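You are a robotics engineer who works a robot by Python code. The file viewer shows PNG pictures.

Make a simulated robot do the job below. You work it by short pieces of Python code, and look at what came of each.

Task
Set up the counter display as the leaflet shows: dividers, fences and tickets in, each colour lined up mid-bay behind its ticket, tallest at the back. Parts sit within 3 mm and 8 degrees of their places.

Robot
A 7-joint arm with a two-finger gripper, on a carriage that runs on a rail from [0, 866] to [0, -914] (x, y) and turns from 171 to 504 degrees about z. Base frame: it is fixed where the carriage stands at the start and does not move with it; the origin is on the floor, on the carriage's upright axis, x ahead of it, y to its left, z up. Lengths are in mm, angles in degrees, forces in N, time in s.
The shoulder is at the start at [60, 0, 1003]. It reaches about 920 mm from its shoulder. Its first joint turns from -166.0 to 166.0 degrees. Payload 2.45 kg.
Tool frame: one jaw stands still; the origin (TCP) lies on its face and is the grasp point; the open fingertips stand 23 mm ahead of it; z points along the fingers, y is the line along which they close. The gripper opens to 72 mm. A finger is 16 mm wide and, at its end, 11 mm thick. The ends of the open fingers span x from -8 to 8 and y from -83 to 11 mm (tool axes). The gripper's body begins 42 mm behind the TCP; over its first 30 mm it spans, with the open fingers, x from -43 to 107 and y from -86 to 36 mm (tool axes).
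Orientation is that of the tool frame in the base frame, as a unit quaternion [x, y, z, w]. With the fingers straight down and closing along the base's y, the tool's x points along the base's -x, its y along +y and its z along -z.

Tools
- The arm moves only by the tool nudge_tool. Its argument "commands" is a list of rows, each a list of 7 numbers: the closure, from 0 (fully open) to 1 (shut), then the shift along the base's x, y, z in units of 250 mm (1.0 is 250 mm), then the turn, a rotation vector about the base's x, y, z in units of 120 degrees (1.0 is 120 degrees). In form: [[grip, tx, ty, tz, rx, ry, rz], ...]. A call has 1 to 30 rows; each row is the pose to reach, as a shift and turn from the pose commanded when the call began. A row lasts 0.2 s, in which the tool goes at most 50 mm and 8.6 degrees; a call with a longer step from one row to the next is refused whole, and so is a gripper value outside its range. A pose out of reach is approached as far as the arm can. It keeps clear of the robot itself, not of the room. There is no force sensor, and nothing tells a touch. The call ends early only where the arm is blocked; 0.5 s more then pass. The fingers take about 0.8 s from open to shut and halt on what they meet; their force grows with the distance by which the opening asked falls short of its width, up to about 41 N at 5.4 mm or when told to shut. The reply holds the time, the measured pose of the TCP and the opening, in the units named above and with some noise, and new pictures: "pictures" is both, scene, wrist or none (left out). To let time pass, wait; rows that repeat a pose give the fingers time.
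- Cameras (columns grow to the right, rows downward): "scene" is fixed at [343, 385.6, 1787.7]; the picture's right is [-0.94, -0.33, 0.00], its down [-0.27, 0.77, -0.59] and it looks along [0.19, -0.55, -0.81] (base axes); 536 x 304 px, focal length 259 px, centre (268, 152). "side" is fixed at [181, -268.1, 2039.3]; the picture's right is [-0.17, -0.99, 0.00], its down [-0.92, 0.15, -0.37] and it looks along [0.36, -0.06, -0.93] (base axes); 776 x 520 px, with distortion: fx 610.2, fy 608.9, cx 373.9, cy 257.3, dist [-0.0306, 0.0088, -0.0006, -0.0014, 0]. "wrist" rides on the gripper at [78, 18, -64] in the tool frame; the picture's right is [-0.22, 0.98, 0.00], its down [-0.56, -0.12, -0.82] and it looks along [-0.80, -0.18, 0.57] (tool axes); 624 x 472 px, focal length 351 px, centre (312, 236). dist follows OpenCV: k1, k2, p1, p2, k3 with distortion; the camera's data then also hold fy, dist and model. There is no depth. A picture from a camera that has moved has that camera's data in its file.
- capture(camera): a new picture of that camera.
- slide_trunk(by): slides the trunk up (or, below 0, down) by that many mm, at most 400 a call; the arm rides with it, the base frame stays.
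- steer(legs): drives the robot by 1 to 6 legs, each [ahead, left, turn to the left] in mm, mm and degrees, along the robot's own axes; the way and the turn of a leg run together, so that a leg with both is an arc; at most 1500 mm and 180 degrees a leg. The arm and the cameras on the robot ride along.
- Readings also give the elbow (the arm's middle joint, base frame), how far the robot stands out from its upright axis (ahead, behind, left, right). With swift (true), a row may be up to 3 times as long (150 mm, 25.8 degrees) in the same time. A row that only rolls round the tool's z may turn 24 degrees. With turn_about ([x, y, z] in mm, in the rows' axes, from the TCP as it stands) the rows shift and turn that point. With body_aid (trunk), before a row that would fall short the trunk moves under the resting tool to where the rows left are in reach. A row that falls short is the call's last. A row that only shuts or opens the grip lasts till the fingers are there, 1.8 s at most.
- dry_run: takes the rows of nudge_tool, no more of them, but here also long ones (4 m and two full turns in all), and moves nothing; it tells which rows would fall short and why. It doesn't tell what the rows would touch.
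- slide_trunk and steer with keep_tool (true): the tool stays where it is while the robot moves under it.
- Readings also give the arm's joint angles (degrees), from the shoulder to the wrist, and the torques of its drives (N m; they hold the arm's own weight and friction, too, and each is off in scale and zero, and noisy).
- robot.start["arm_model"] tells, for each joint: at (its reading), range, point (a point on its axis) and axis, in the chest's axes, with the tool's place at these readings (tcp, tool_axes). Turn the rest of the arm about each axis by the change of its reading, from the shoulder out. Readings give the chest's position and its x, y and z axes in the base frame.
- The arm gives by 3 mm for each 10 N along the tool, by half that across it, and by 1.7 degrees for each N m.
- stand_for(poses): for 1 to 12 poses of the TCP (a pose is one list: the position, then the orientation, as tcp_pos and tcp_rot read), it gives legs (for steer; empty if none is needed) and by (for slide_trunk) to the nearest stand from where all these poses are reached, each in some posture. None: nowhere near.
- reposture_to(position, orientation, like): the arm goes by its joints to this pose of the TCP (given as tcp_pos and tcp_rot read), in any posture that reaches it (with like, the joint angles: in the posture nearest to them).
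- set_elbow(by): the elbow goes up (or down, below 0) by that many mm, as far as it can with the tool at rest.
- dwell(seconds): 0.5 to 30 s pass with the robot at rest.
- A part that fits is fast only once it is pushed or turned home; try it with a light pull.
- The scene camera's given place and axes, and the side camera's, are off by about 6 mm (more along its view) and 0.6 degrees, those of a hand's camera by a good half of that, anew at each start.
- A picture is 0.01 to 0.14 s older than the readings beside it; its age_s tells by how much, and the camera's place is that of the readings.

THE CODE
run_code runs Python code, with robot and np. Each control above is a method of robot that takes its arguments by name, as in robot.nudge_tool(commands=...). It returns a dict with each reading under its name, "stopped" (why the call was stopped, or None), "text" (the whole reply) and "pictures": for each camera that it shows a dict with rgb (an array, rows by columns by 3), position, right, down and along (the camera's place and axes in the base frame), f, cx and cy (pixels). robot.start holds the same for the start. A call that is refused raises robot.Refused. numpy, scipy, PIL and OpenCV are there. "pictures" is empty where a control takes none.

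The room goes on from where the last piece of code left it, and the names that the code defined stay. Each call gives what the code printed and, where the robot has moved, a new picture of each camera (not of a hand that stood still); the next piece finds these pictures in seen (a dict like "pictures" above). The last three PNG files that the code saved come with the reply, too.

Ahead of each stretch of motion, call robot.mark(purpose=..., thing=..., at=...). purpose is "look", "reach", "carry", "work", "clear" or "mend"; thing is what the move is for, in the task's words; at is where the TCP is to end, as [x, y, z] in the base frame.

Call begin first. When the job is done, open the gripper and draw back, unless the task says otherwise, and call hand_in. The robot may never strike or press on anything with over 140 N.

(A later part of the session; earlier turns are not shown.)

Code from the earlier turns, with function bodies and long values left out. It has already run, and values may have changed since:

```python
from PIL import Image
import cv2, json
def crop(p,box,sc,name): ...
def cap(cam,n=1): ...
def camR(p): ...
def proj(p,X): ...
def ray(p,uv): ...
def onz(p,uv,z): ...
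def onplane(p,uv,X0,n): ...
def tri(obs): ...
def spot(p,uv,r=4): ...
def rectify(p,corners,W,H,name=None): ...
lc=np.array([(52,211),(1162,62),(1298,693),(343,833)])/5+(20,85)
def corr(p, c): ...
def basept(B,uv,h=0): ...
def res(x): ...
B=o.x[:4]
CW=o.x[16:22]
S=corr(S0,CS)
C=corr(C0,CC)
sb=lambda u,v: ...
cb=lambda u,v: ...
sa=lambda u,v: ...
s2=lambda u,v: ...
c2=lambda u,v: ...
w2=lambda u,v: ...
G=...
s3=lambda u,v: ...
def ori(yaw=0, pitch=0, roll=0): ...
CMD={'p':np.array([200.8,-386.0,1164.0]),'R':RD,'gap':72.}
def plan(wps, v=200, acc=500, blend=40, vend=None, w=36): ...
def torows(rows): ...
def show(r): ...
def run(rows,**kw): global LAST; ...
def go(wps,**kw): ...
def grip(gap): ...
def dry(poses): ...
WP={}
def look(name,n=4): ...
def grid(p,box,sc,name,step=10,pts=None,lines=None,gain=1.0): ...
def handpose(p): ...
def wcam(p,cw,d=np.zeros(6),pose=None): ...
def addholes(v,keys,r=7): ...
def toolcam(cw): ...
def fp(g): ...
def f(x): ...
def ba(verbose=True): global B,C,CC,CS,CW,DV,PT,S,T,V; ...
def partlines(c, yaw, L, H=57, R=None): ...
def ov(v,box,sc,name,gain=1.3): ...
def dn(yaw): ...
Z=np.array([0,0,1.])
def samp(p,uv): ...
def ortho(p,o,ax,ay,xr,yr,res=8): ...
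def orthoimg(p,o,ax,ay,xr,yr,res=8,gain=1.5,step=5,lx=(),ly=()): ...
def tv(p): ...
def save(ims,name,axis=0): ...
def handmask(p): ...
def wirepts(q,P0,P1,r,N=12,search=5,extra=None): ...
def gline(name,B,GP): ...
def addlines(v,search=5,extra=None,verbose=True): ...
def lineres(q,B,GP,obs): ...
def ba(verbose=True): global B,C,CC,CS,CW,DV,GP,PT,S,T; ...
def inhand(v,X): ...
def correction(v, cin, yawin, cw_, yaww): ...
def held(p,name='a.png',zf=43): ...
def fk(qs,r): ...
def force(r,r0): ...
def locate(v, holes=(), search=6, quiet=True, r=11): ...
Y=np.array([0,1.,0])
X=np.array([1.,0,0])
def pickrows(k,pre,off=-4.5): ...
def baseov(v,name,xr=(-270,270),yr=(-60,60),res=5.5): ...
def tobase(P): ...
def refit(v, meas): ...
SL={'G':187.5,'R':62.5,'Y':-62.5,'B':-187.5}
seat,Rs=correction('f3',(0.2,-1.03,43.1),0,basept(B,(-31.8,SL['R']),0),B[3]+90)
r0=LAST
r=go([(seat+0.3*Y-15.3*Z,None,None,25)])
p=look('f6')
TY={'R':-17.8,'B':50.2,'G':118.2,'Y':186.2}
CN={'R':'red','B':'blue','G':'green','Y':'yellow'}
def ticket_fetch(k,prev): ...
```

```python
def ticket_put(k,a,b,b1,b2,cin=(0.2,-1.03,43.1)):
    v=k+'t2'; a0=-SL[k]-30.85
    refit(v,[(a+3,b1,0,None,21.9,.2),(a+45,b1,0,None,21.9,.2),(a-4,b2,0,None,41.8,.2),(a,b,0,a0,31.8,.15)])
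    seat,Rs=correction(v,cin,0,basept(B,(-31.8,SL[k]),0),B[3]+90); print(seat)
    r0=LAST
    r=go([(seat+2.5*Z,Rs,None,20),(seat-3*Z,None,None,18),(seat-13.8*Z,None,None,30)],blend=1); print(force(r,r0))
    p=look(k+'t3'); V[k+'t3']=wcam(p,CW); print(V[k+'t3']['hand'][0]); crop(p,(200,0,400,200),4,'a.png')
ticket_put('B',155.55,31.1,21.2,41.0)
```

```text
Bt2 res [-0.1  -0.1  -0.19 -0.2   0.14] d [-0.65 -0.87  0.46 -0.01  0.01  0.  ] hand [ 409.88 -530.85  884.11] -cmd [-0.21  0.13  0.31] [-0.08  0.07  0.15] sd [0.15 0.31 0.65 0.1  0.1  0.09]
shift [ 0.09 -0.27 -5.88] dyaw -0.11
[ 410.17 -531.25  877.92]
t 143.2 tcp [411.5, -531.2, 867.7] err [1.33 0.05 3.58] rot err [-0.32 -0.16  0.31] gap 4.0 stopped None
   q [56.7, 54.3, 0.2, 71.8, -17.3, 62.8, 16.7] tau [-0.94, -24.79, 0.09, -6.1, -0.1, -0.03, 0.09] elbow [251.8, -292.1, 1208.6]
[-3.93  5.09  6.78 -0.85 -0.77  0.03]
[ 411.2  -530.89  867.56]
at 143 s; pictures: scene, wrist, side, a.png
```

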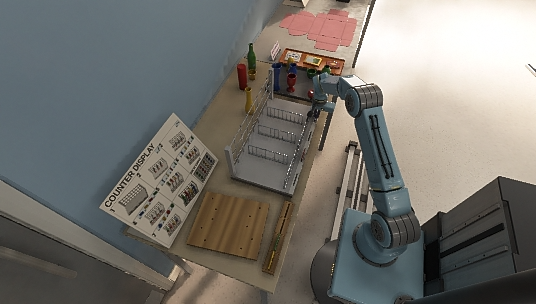

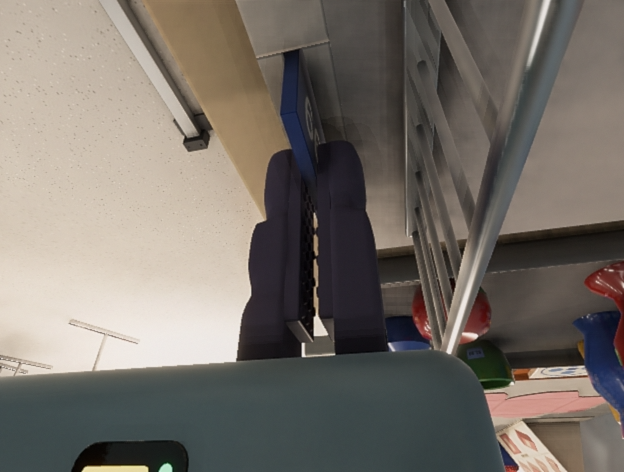

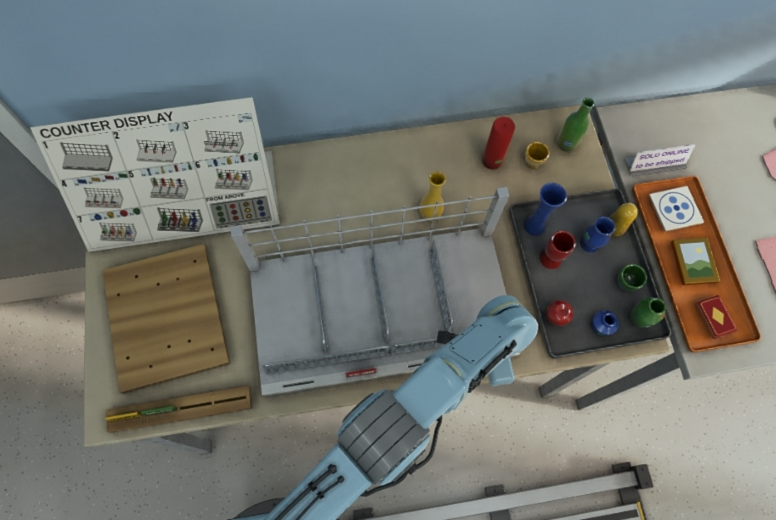

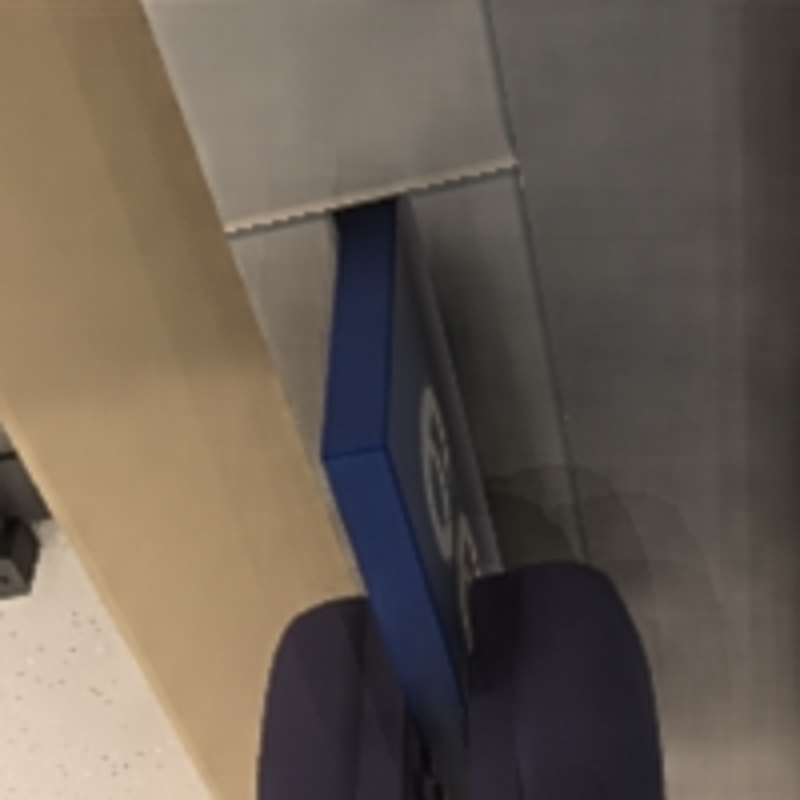

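```python
ticket_fetch('G','B')
```

```text
t 143.9 tcp [411.8, -530.9, 866.1] err [ 1.63  0.35 -0.2 ] rot err [-0.41 -0.08  0.31] gap 18.0 stopped None
   q [56.6, 54.3, 0.2, 71.9, -17.3, 62.7, 16.8] tau [-0.52, -29.89, 0.03, -7.53, -0.11, 0.05, 0.0] elbow [251.5, -293.3, 1211.6]
t 149.4 tcp [403.0, 118.9, 850.5] err [-0.8  0.7 -0.5] rot err [-0.16 -0.32  0.08] gap 4.0 stopped None
   q [-19.5, 30.4, -0.6, 134.0, -4.1, 17.8, 104.2] tau [-0.62, -18.3, 0.28, -3.45, 0.0, 0.13, 0.03] elbow [284.4, 78.5, 1336.9]
t 153.5 tcp [411.2, -156.6, 884.4] err [ 0.01 -0.62  0.6 ] rot err [-0.16  0.16  0.04] gap 4.0 stopped None
   q [22.9, 27.2, -1.3, 129.2, -6.0, 27.5, 58.2] tau [-0.08, -18.13, -0.24, -3.98, -0.08, 0.16, -0.04] elbow [260.4, -83.8, 1345.2]
at 153 s; pictures: scene, wrist, side, a.png, b.png
```

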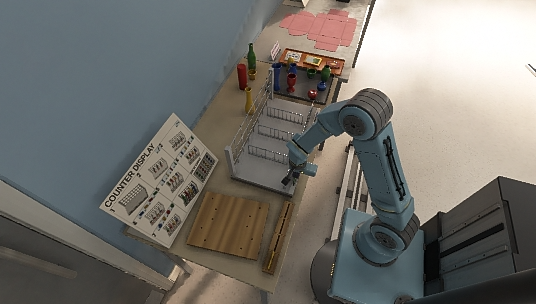

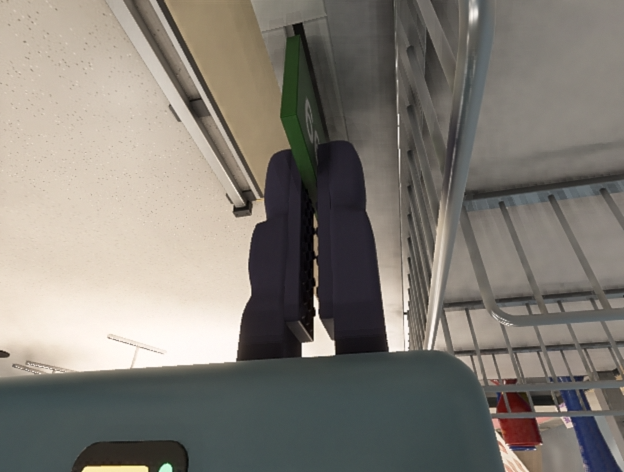

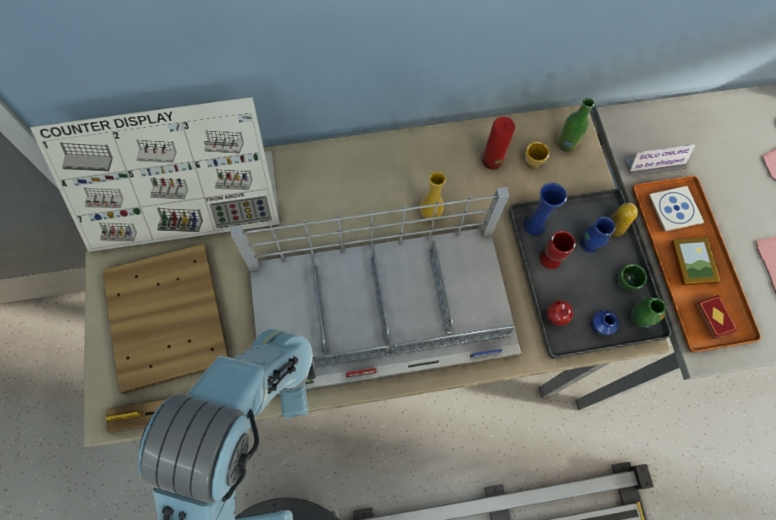

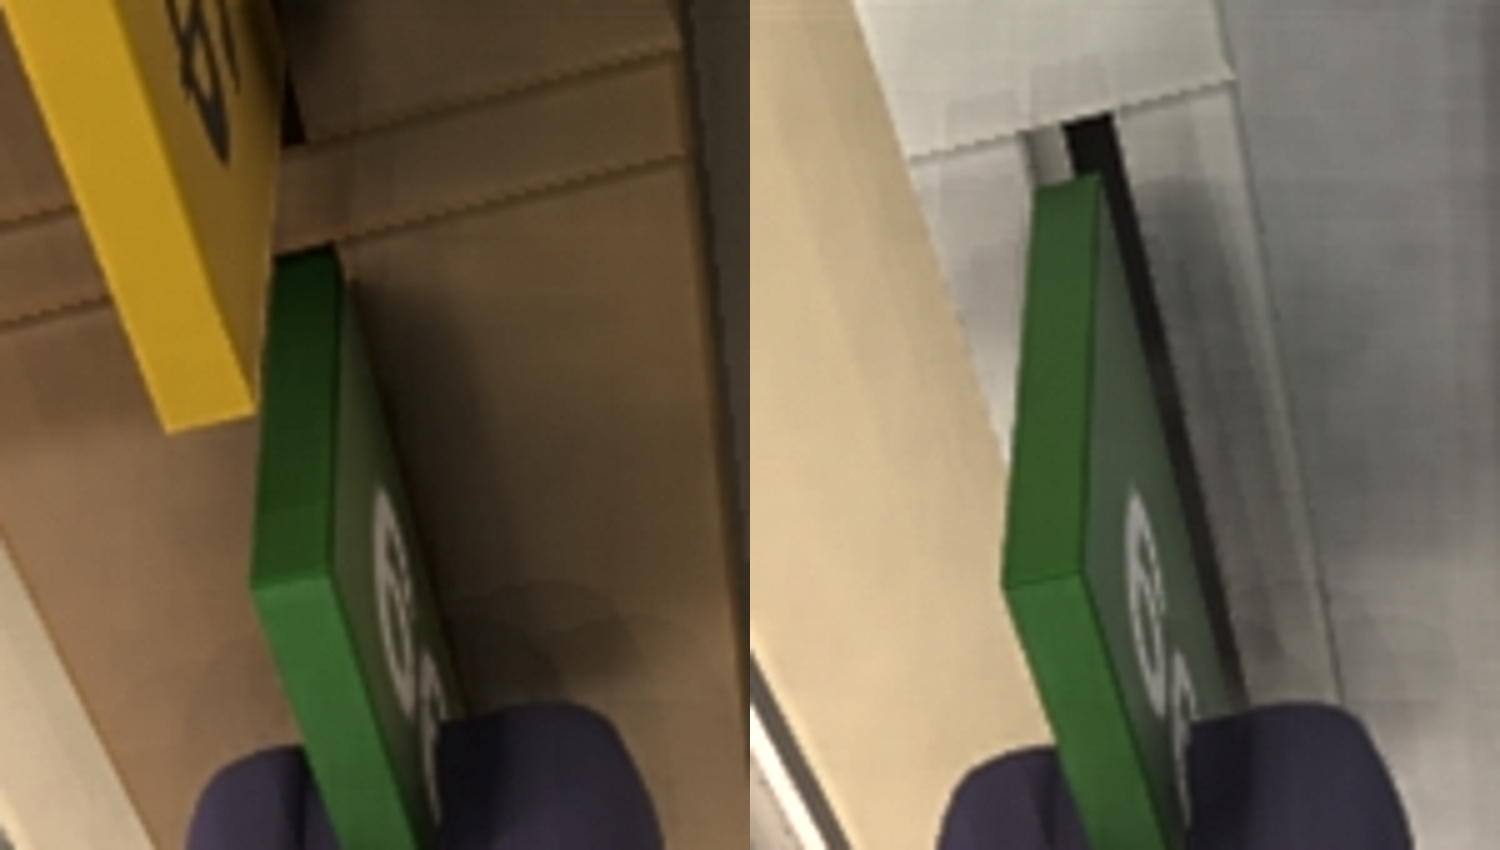

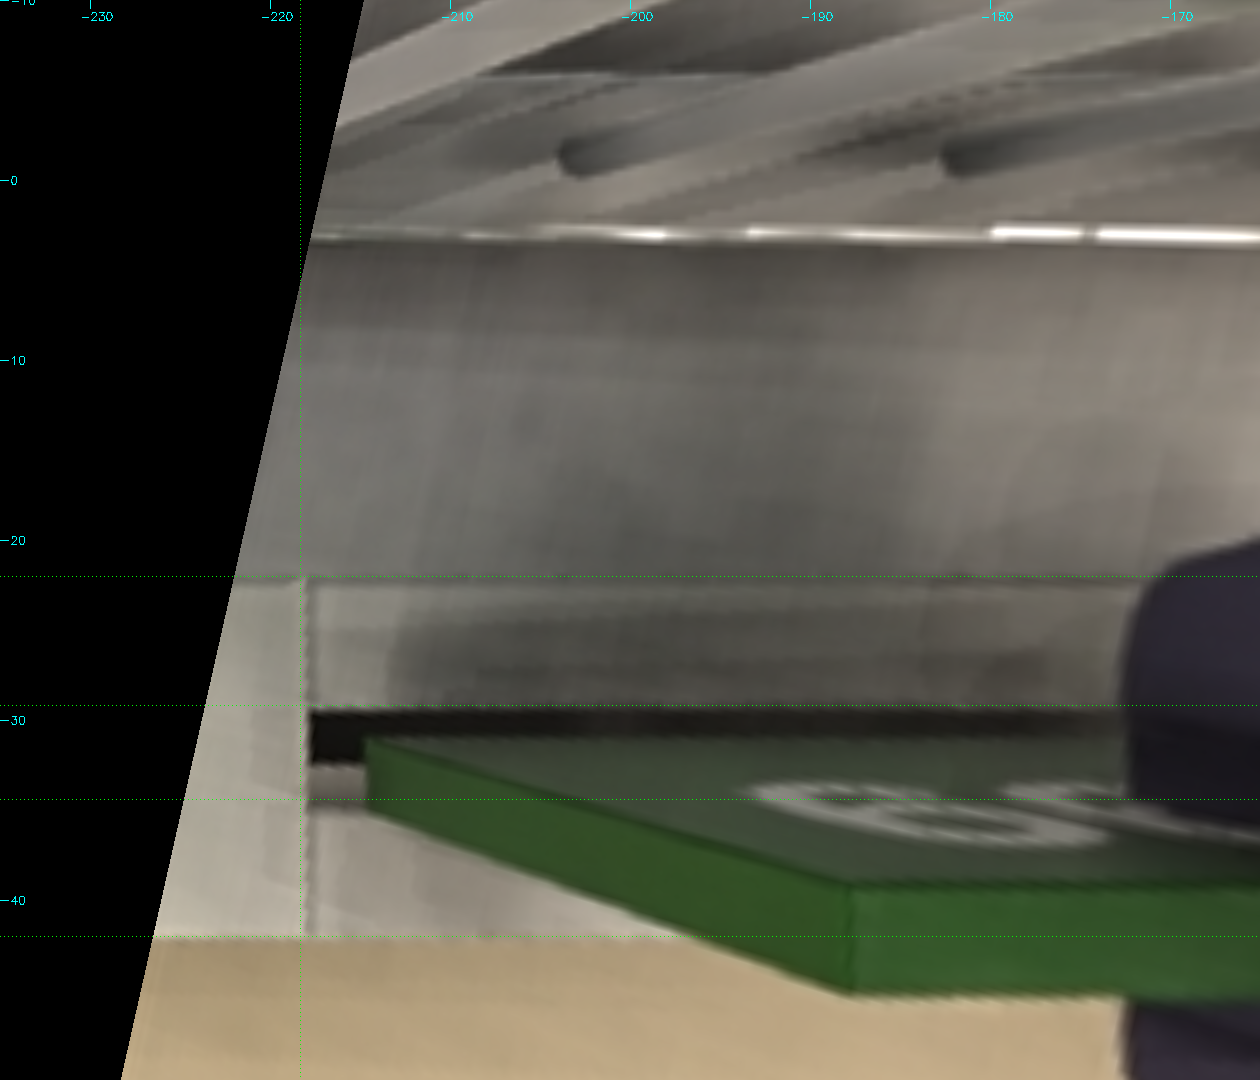

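```python
ticket_put('G',-217.75,32.2,22.3,42.15,cin=(-0.25,-1.03,42.6))
```

```text
Gt2 res [ 0.13  0.12 -0.24  0.12  0.09] d [ 0.37  0.52 -0.14  0.01 -0.    0.  ] hand [ 411.35 -155.42  883.72] -cmd [ 0.16  0.55 -0.08] [-0.19  0.15  0.09] sd [0.15 0.31 0.64 0.1  0.1  0.09]
shift [-0.22 -0.16 -5.99] dyaw -0.05
[ 410.97 -156.14  877.81]
t 156.5 tcp [410.5, -156.7, 867.3] err [-0.47 -0.56  3.29] rot err [-0.24  0.08  0.01] gap 4.0 stopped None
   q [22.9, 29.6, -1.3, 129.5, -5.0, 24.2, 58.9] tau [-0.04, -15.25, 0.47, -3.15, 0.09, -0.01, -0.01] elbow [275.6, -90.8, 1338.2]
[-0.68 -0.25  8.17 -0.33  0.33  0.  ]
[ 410.34 -156.72  867.23]
at 157 s; pictures: scene, wrist, side, a.png
```

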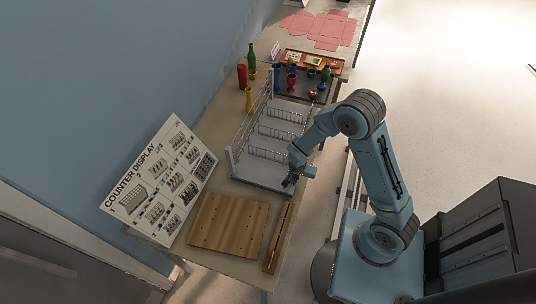

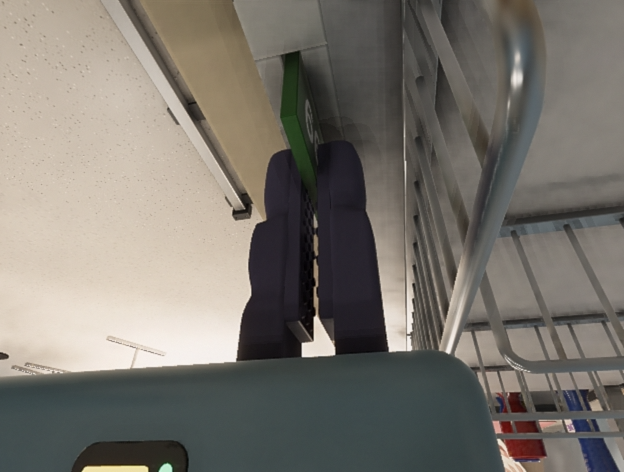

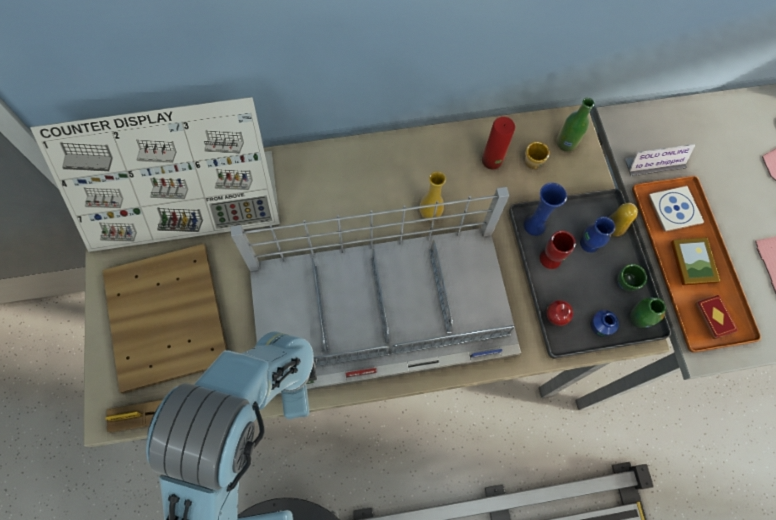

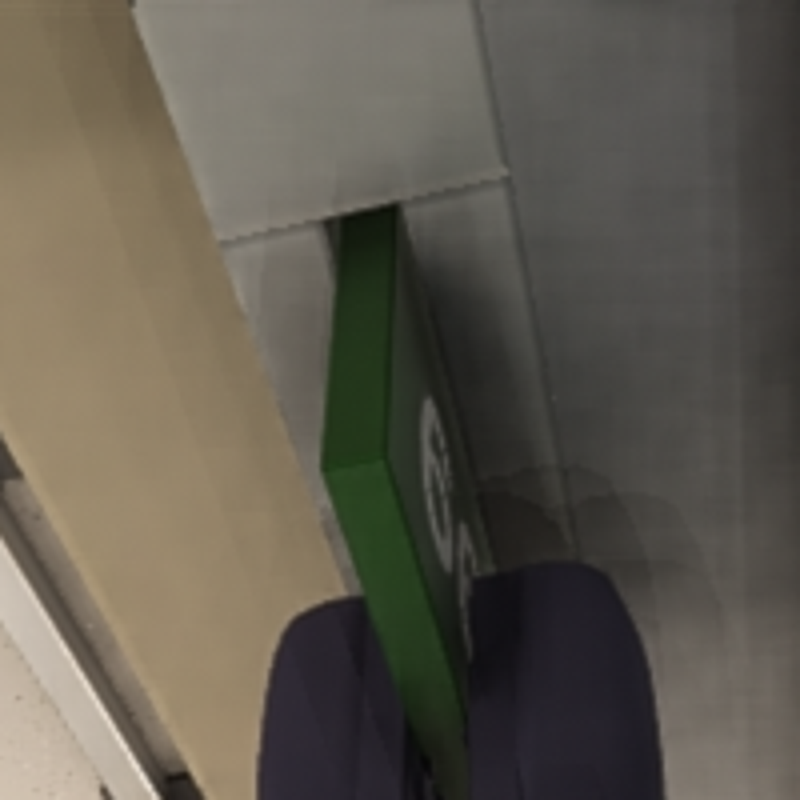

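```python
ticket_fetch('Y','G')
```

```text
t 157.2 tcp [410.5, -156.7, 867.2] err [-0.47 -0.56  0.9 ] rot err [-0.16  0.16  0.01] gap 17.5 stopped None
   q [22.8, 29.6, -1.3, 129.6, -5.0, 24.2, 58.9] tau [-0.32, -18.63, -0.11, -3.81, 0.04, 0.07, 0.02] elbow [275.6, -90.8, 1338.2]
t 162.1 tcp [404.3, 186.7, 853.0] err [0.5 0.5 2. ] rot err [ 0.16  0.   -0.16] gap 4.0 stopped None
   q [-29.0, 32.1, -0.7, 128.7, -4.6, 22.2, 112.0] tau [-0.69, -18.74, 0.03, -3.94, 0.05, 0.04, -0.03] elbow [278.9, 122.6, 1325.5]
t 166.7 tcp [410.2, -406.6, 884.7] err [-0.25 -0.62  0.9 ] rot err [ 0.16 -0.    0.04] gap 4.0 stopped None
   q [47.7, 41.0, -2.2, 97.9, -10.3, 47.8, 26.6] tau [-0.59, -25.36, -0.27, -5.8, 0.04, -0.01, 0.05] elbow [257.2, -218.1, 1285.6]
at 167 s; pictures: scene, wrist, side, a.png, b.png
```

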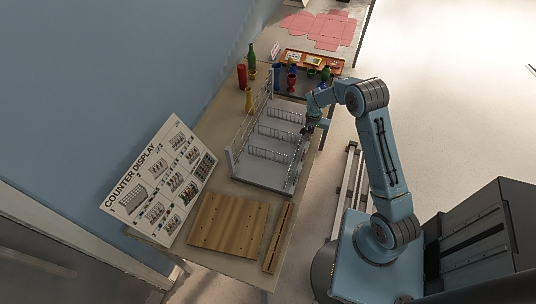

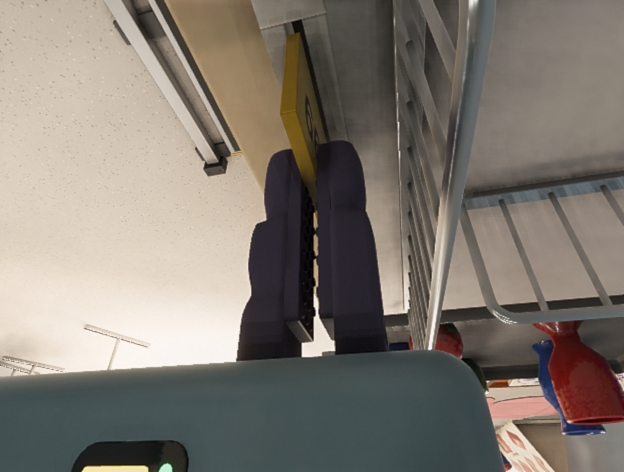

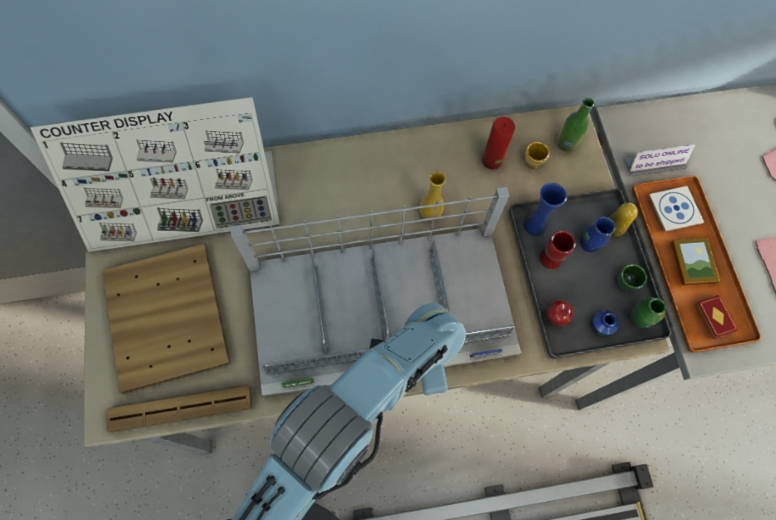

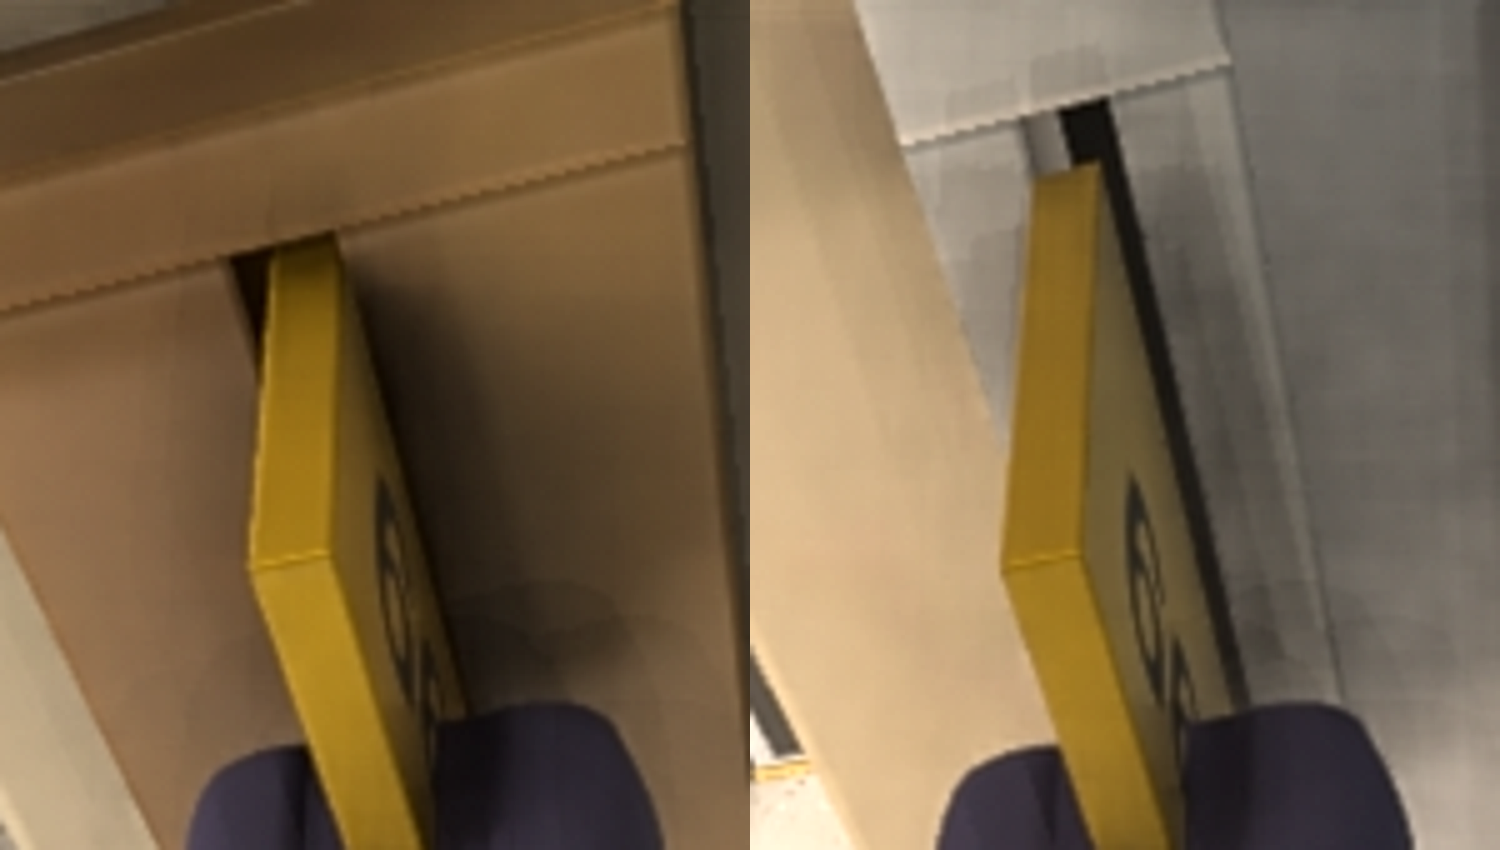

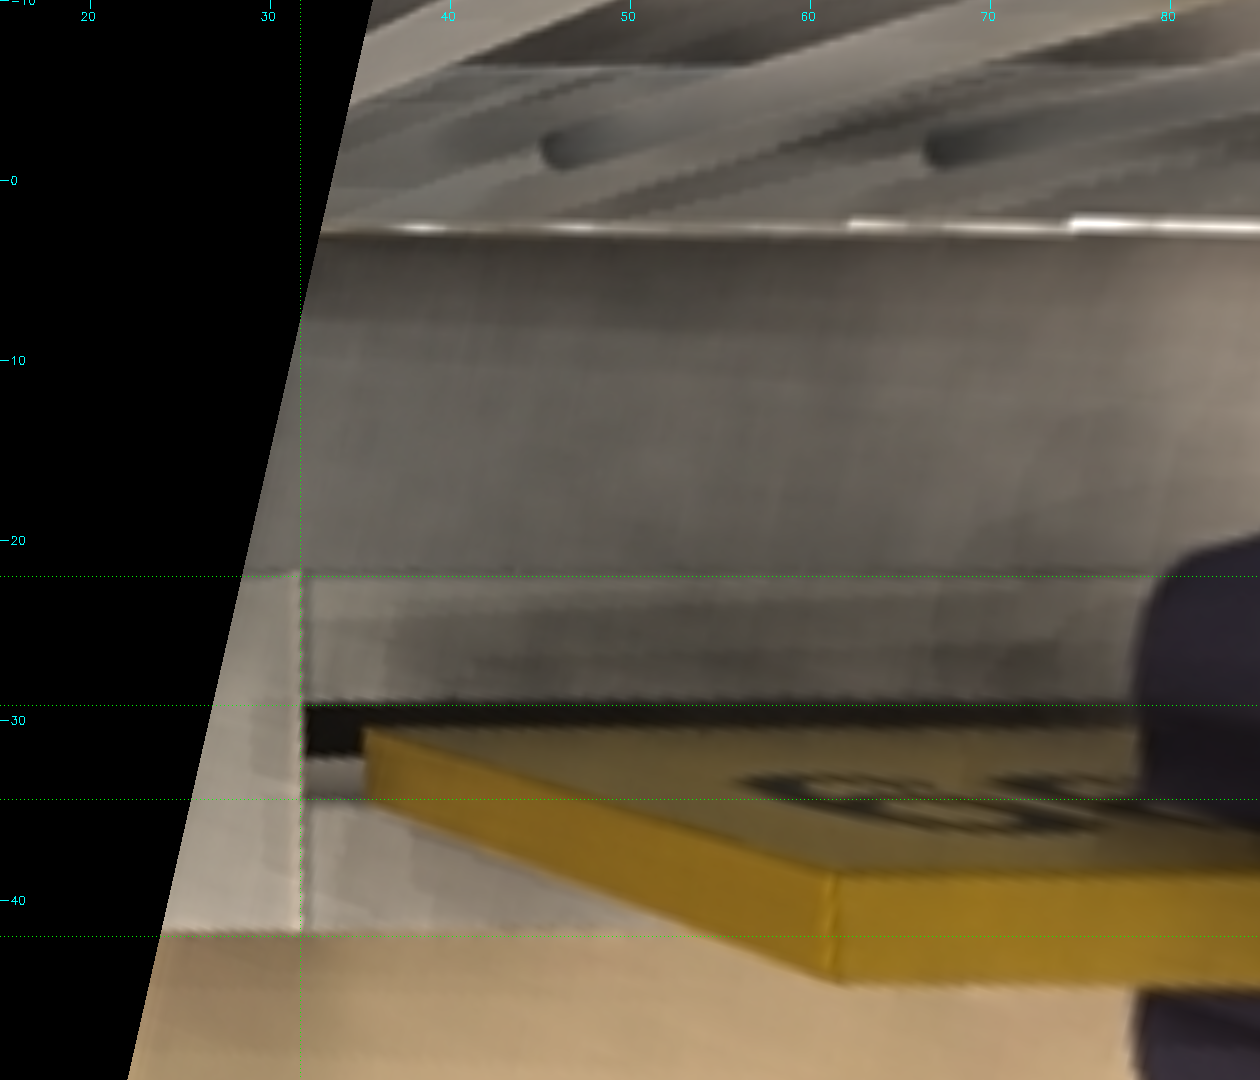

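```python
ticket_put('Y',31.95,31.8,21.8,41.75,cin=(0.25,-1.1,43.3))
```

```text
Yt2 res [-0.19 -0.17 -0.09  0.05  0.32] d [-0.07  0.22 -0.16  0.    0.   -0.01] hand [ 410.54 -406.15  884.34] -cmd [ 0.08 -0.18  0.54] [ 0.07  0.01 -0.01] sd [0.15 0.3  0.65 0.1  0.1  0.09]
shift [-0.18 -0.13 -5.9 ] dyaw 0.04
[ 410.27 -406.11  877.9 ]
t 169.9 tcp [410.1, -407.1, 867.5] err [-0.17 -0.99  3.4 ] rot err [-0.   -0.16 -0.  ] gap 4.0 stopped None
   q [47.8, 42.6, -2.2, 98.3, -9.4, 45.4, 27.1] tau [-0.26, -20.34, -0.36, -4.95, 0.01, 0.01, 0.06] elbow [261.6, -224.8, 1276.5]
[-2.91  4.19  8.76 -0.74 -0.56  0.01]
[ 410.23 -405.9   867.57]
at 170 s; pictures: scene, wrist, side, a.png
```

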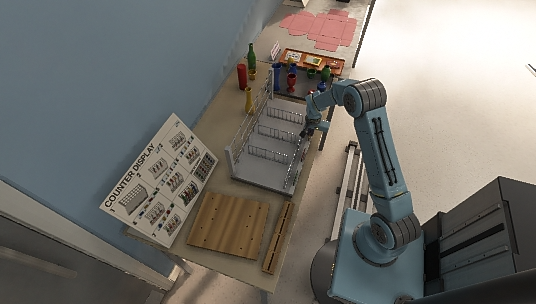

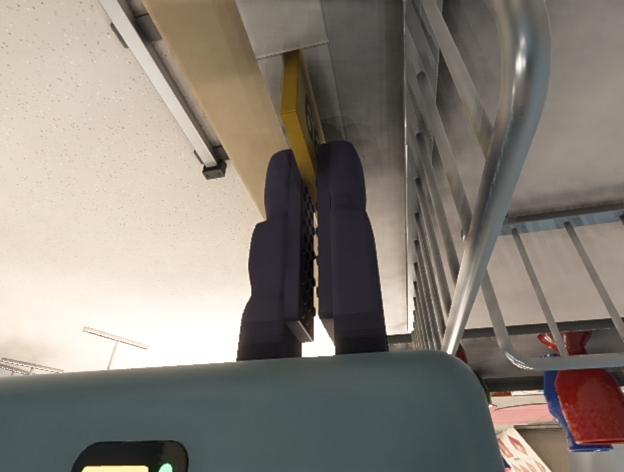

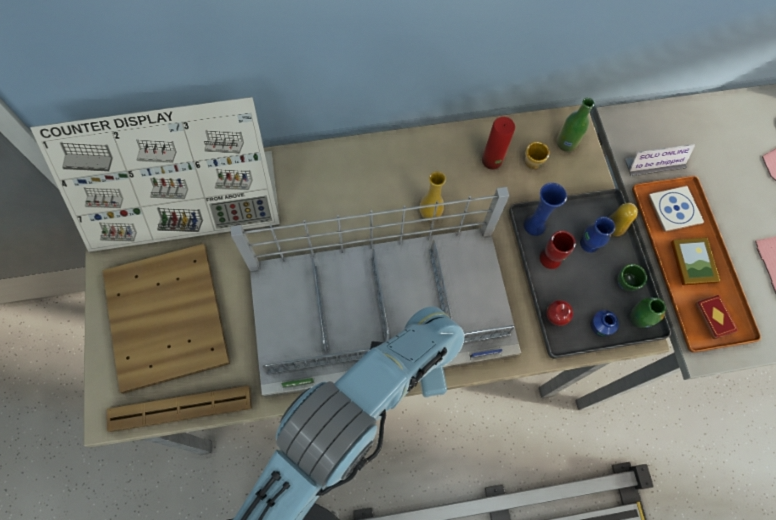

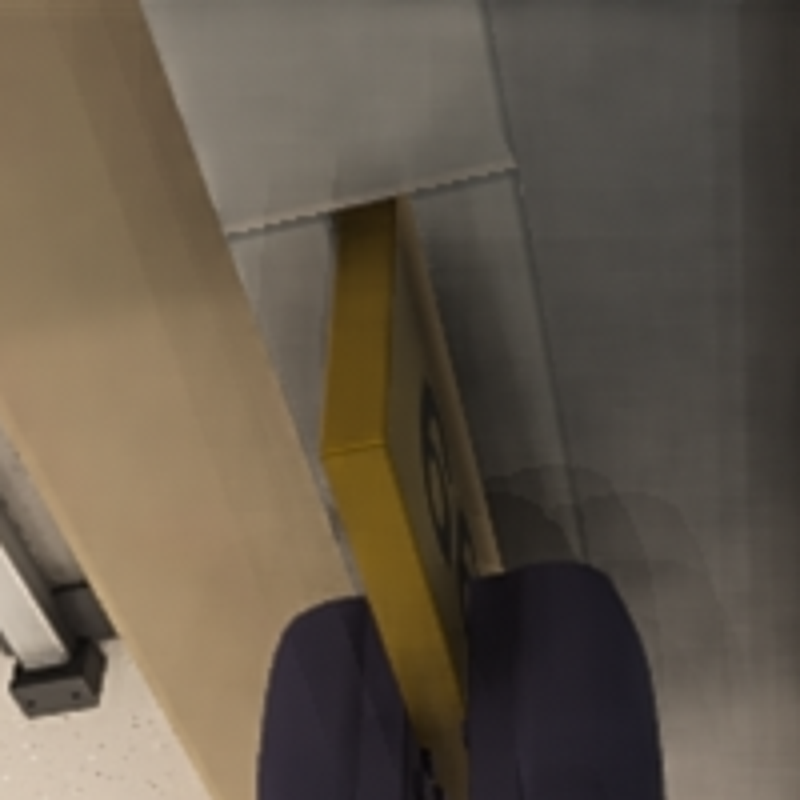

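```python
ba(verbose=False)
for v in('a4','c1','e1','b1','d1'): V[v]=wcam(WP[v],CW)
lcC=np.array([(48,937),(416,464),(641,699),(396,1140)])/5+(90,20)
LC=np.array([tri([(S,a),(C,b)])[0] for a,b in zip(lc,lcC)]); print(LC)
e1=(LC[1]-LC[0]+LC[2]-LC[3]); e1/=np.linalg.norm(e1); e2=LC[3]-LC[0]+LC[2]-LC[1]; e2-=e1*(e1@e2); e2/=np.linalg.norm(e2)
ims=[orthoimg(V[v],LC[2],e1,e2,(-135,0),(-85,0),5.6,gain=1.3,step=10) for v in('a5','c2','a2','e1','a4','S')]
save([np.concatenate(ims[i:i+2],1) for i in(0,2,4)],'a.png')
```

```text
B [ 440.65 -343.46  834.96   -0.09] [0.46 0.38 1.2  0.06] GP [230.65 227.2   56.26 116.16 175.84] 
CW [-2.06 -1.51  3.34 -0.04 -0.31  0.04] [0.3  0.99 0.75 0.07 0.06 0.05] [ 76.92  15.09 -60.85] 
CS [ 0.02  0.73  0.65 -0.15 -0.07 -0.33] CC [  1.37   3.99 -13.96  -0.28  -0.06  -0.02] chi2 229.26005317367236 515
[[ 921.11  264.78 1069.04]
 [ 924.03 -153.4  1064.18]
 [ 773.55 -153.55  807.6 ]
 [ 771.44  264.58  811.58]]
at 170 s; pictures: a.png
```

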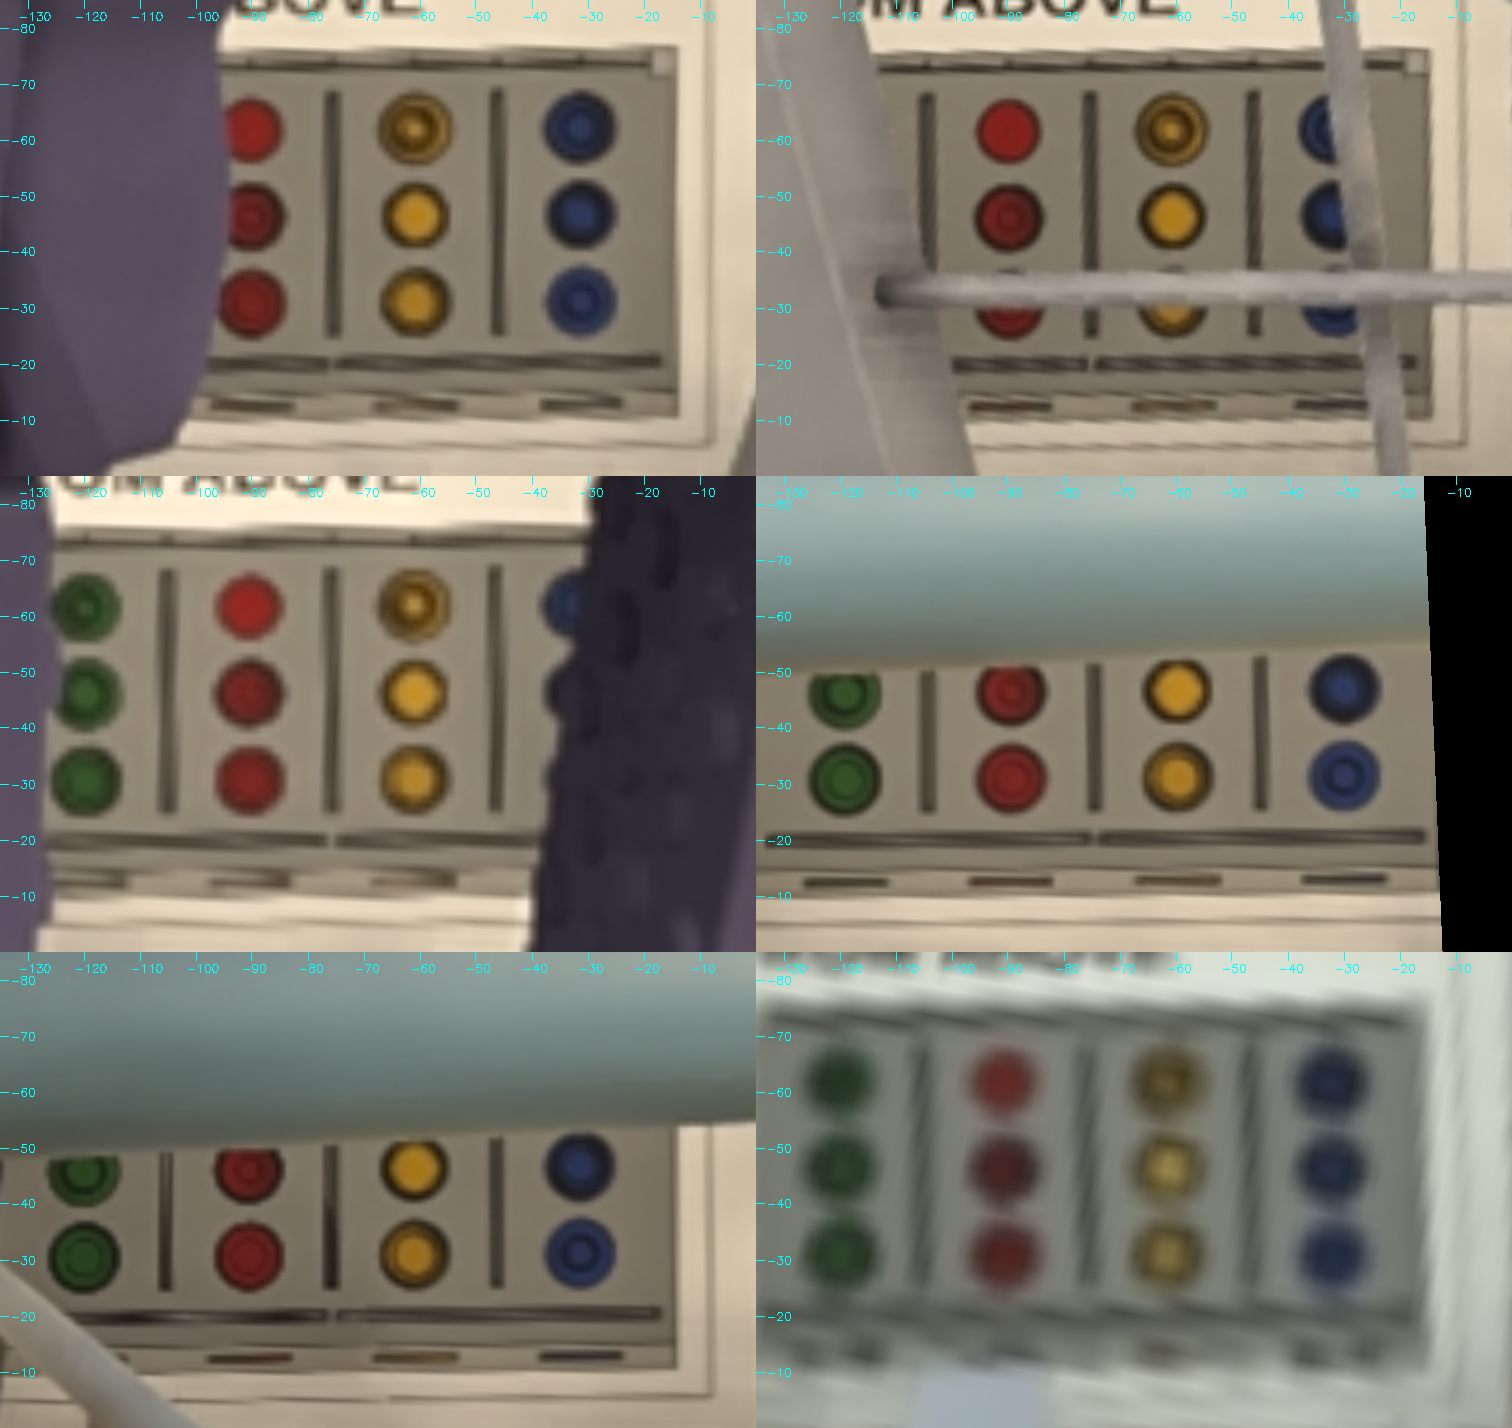

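```python
W=V['w0']
def rep(o_): return [({'S':S,'C':C}['S' if p['rgb'].shape[1]==776 else 'C'] if p['rgb'].shape[1]!=624 else W,uv) for p,uv in o_]
TOP={k:tri(rep(o_))[0] for k,o_ in G.items()}
for k in TOP: print(k,TOP[k])
for v in('d2','d3','e2','e3','Bt2','Bt3','Yt2','Yt3'): V[v]=wcam(WP[v],CW)
def prof(v,k,res=4,zr=(-975,-795)):
    q=V[v]; t=TOP[k]; f=t-q['position']; f[2]=0; f/=np.linalg.norm(f); sd=np.cross(f,Z)
    im=orthoimg(q,(t[0],t[1],0),sd,-Z,(-38,38),zr,res,gain=1.4,step=10,lx=[0]); cv2.putText(im,k+' '+v,(150,40),0,.5,(255,255,255),1); return im
save([prof(v,k) for v,k in(('C','G1'),('w0','G1'),('C','R1'),('a1','R1'),('a1','Y1'))],'a.png',1)
save([prof(v,k) for v,k in(('w0','B1'),('e2','B1'),('d2','R2'),('Yt2','R2'),('w0','B2'))],'b.png',1)
save([prof(v,k) for v,k in(('w0','G2'),('w0','Y2'),('Bt2','R3'),('w0','B3'),('Bt2','G3'))],'c.png',1)
```

```text
G1 [ 878.62 -844.62  959.35]
R1 [ 858.93 -658.81  945.37]
Y1 [ 749.74 -491.01  957.77]
B1 [ 679.83 -713.78  952.68]
Y3 [ 840.78 -752.99  843.16]
R2 [ 597.54 -728.98  897.06]
B2 [ 618.17 -822.9   897.83]
Y2 [ 652.41 -897.58  884.79]
G2 [ 434.6  -876.77  894.9 ]
G3 [ 515.53 -873.69  847.83]
B3 [ 434.03 -794.83  847.37]
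R3 [ 469.24 -705.09  847.85]
postR [ 671.38 -594.88 1016.86]
at 170 s; pictures: a.png, b.png, c.png
```

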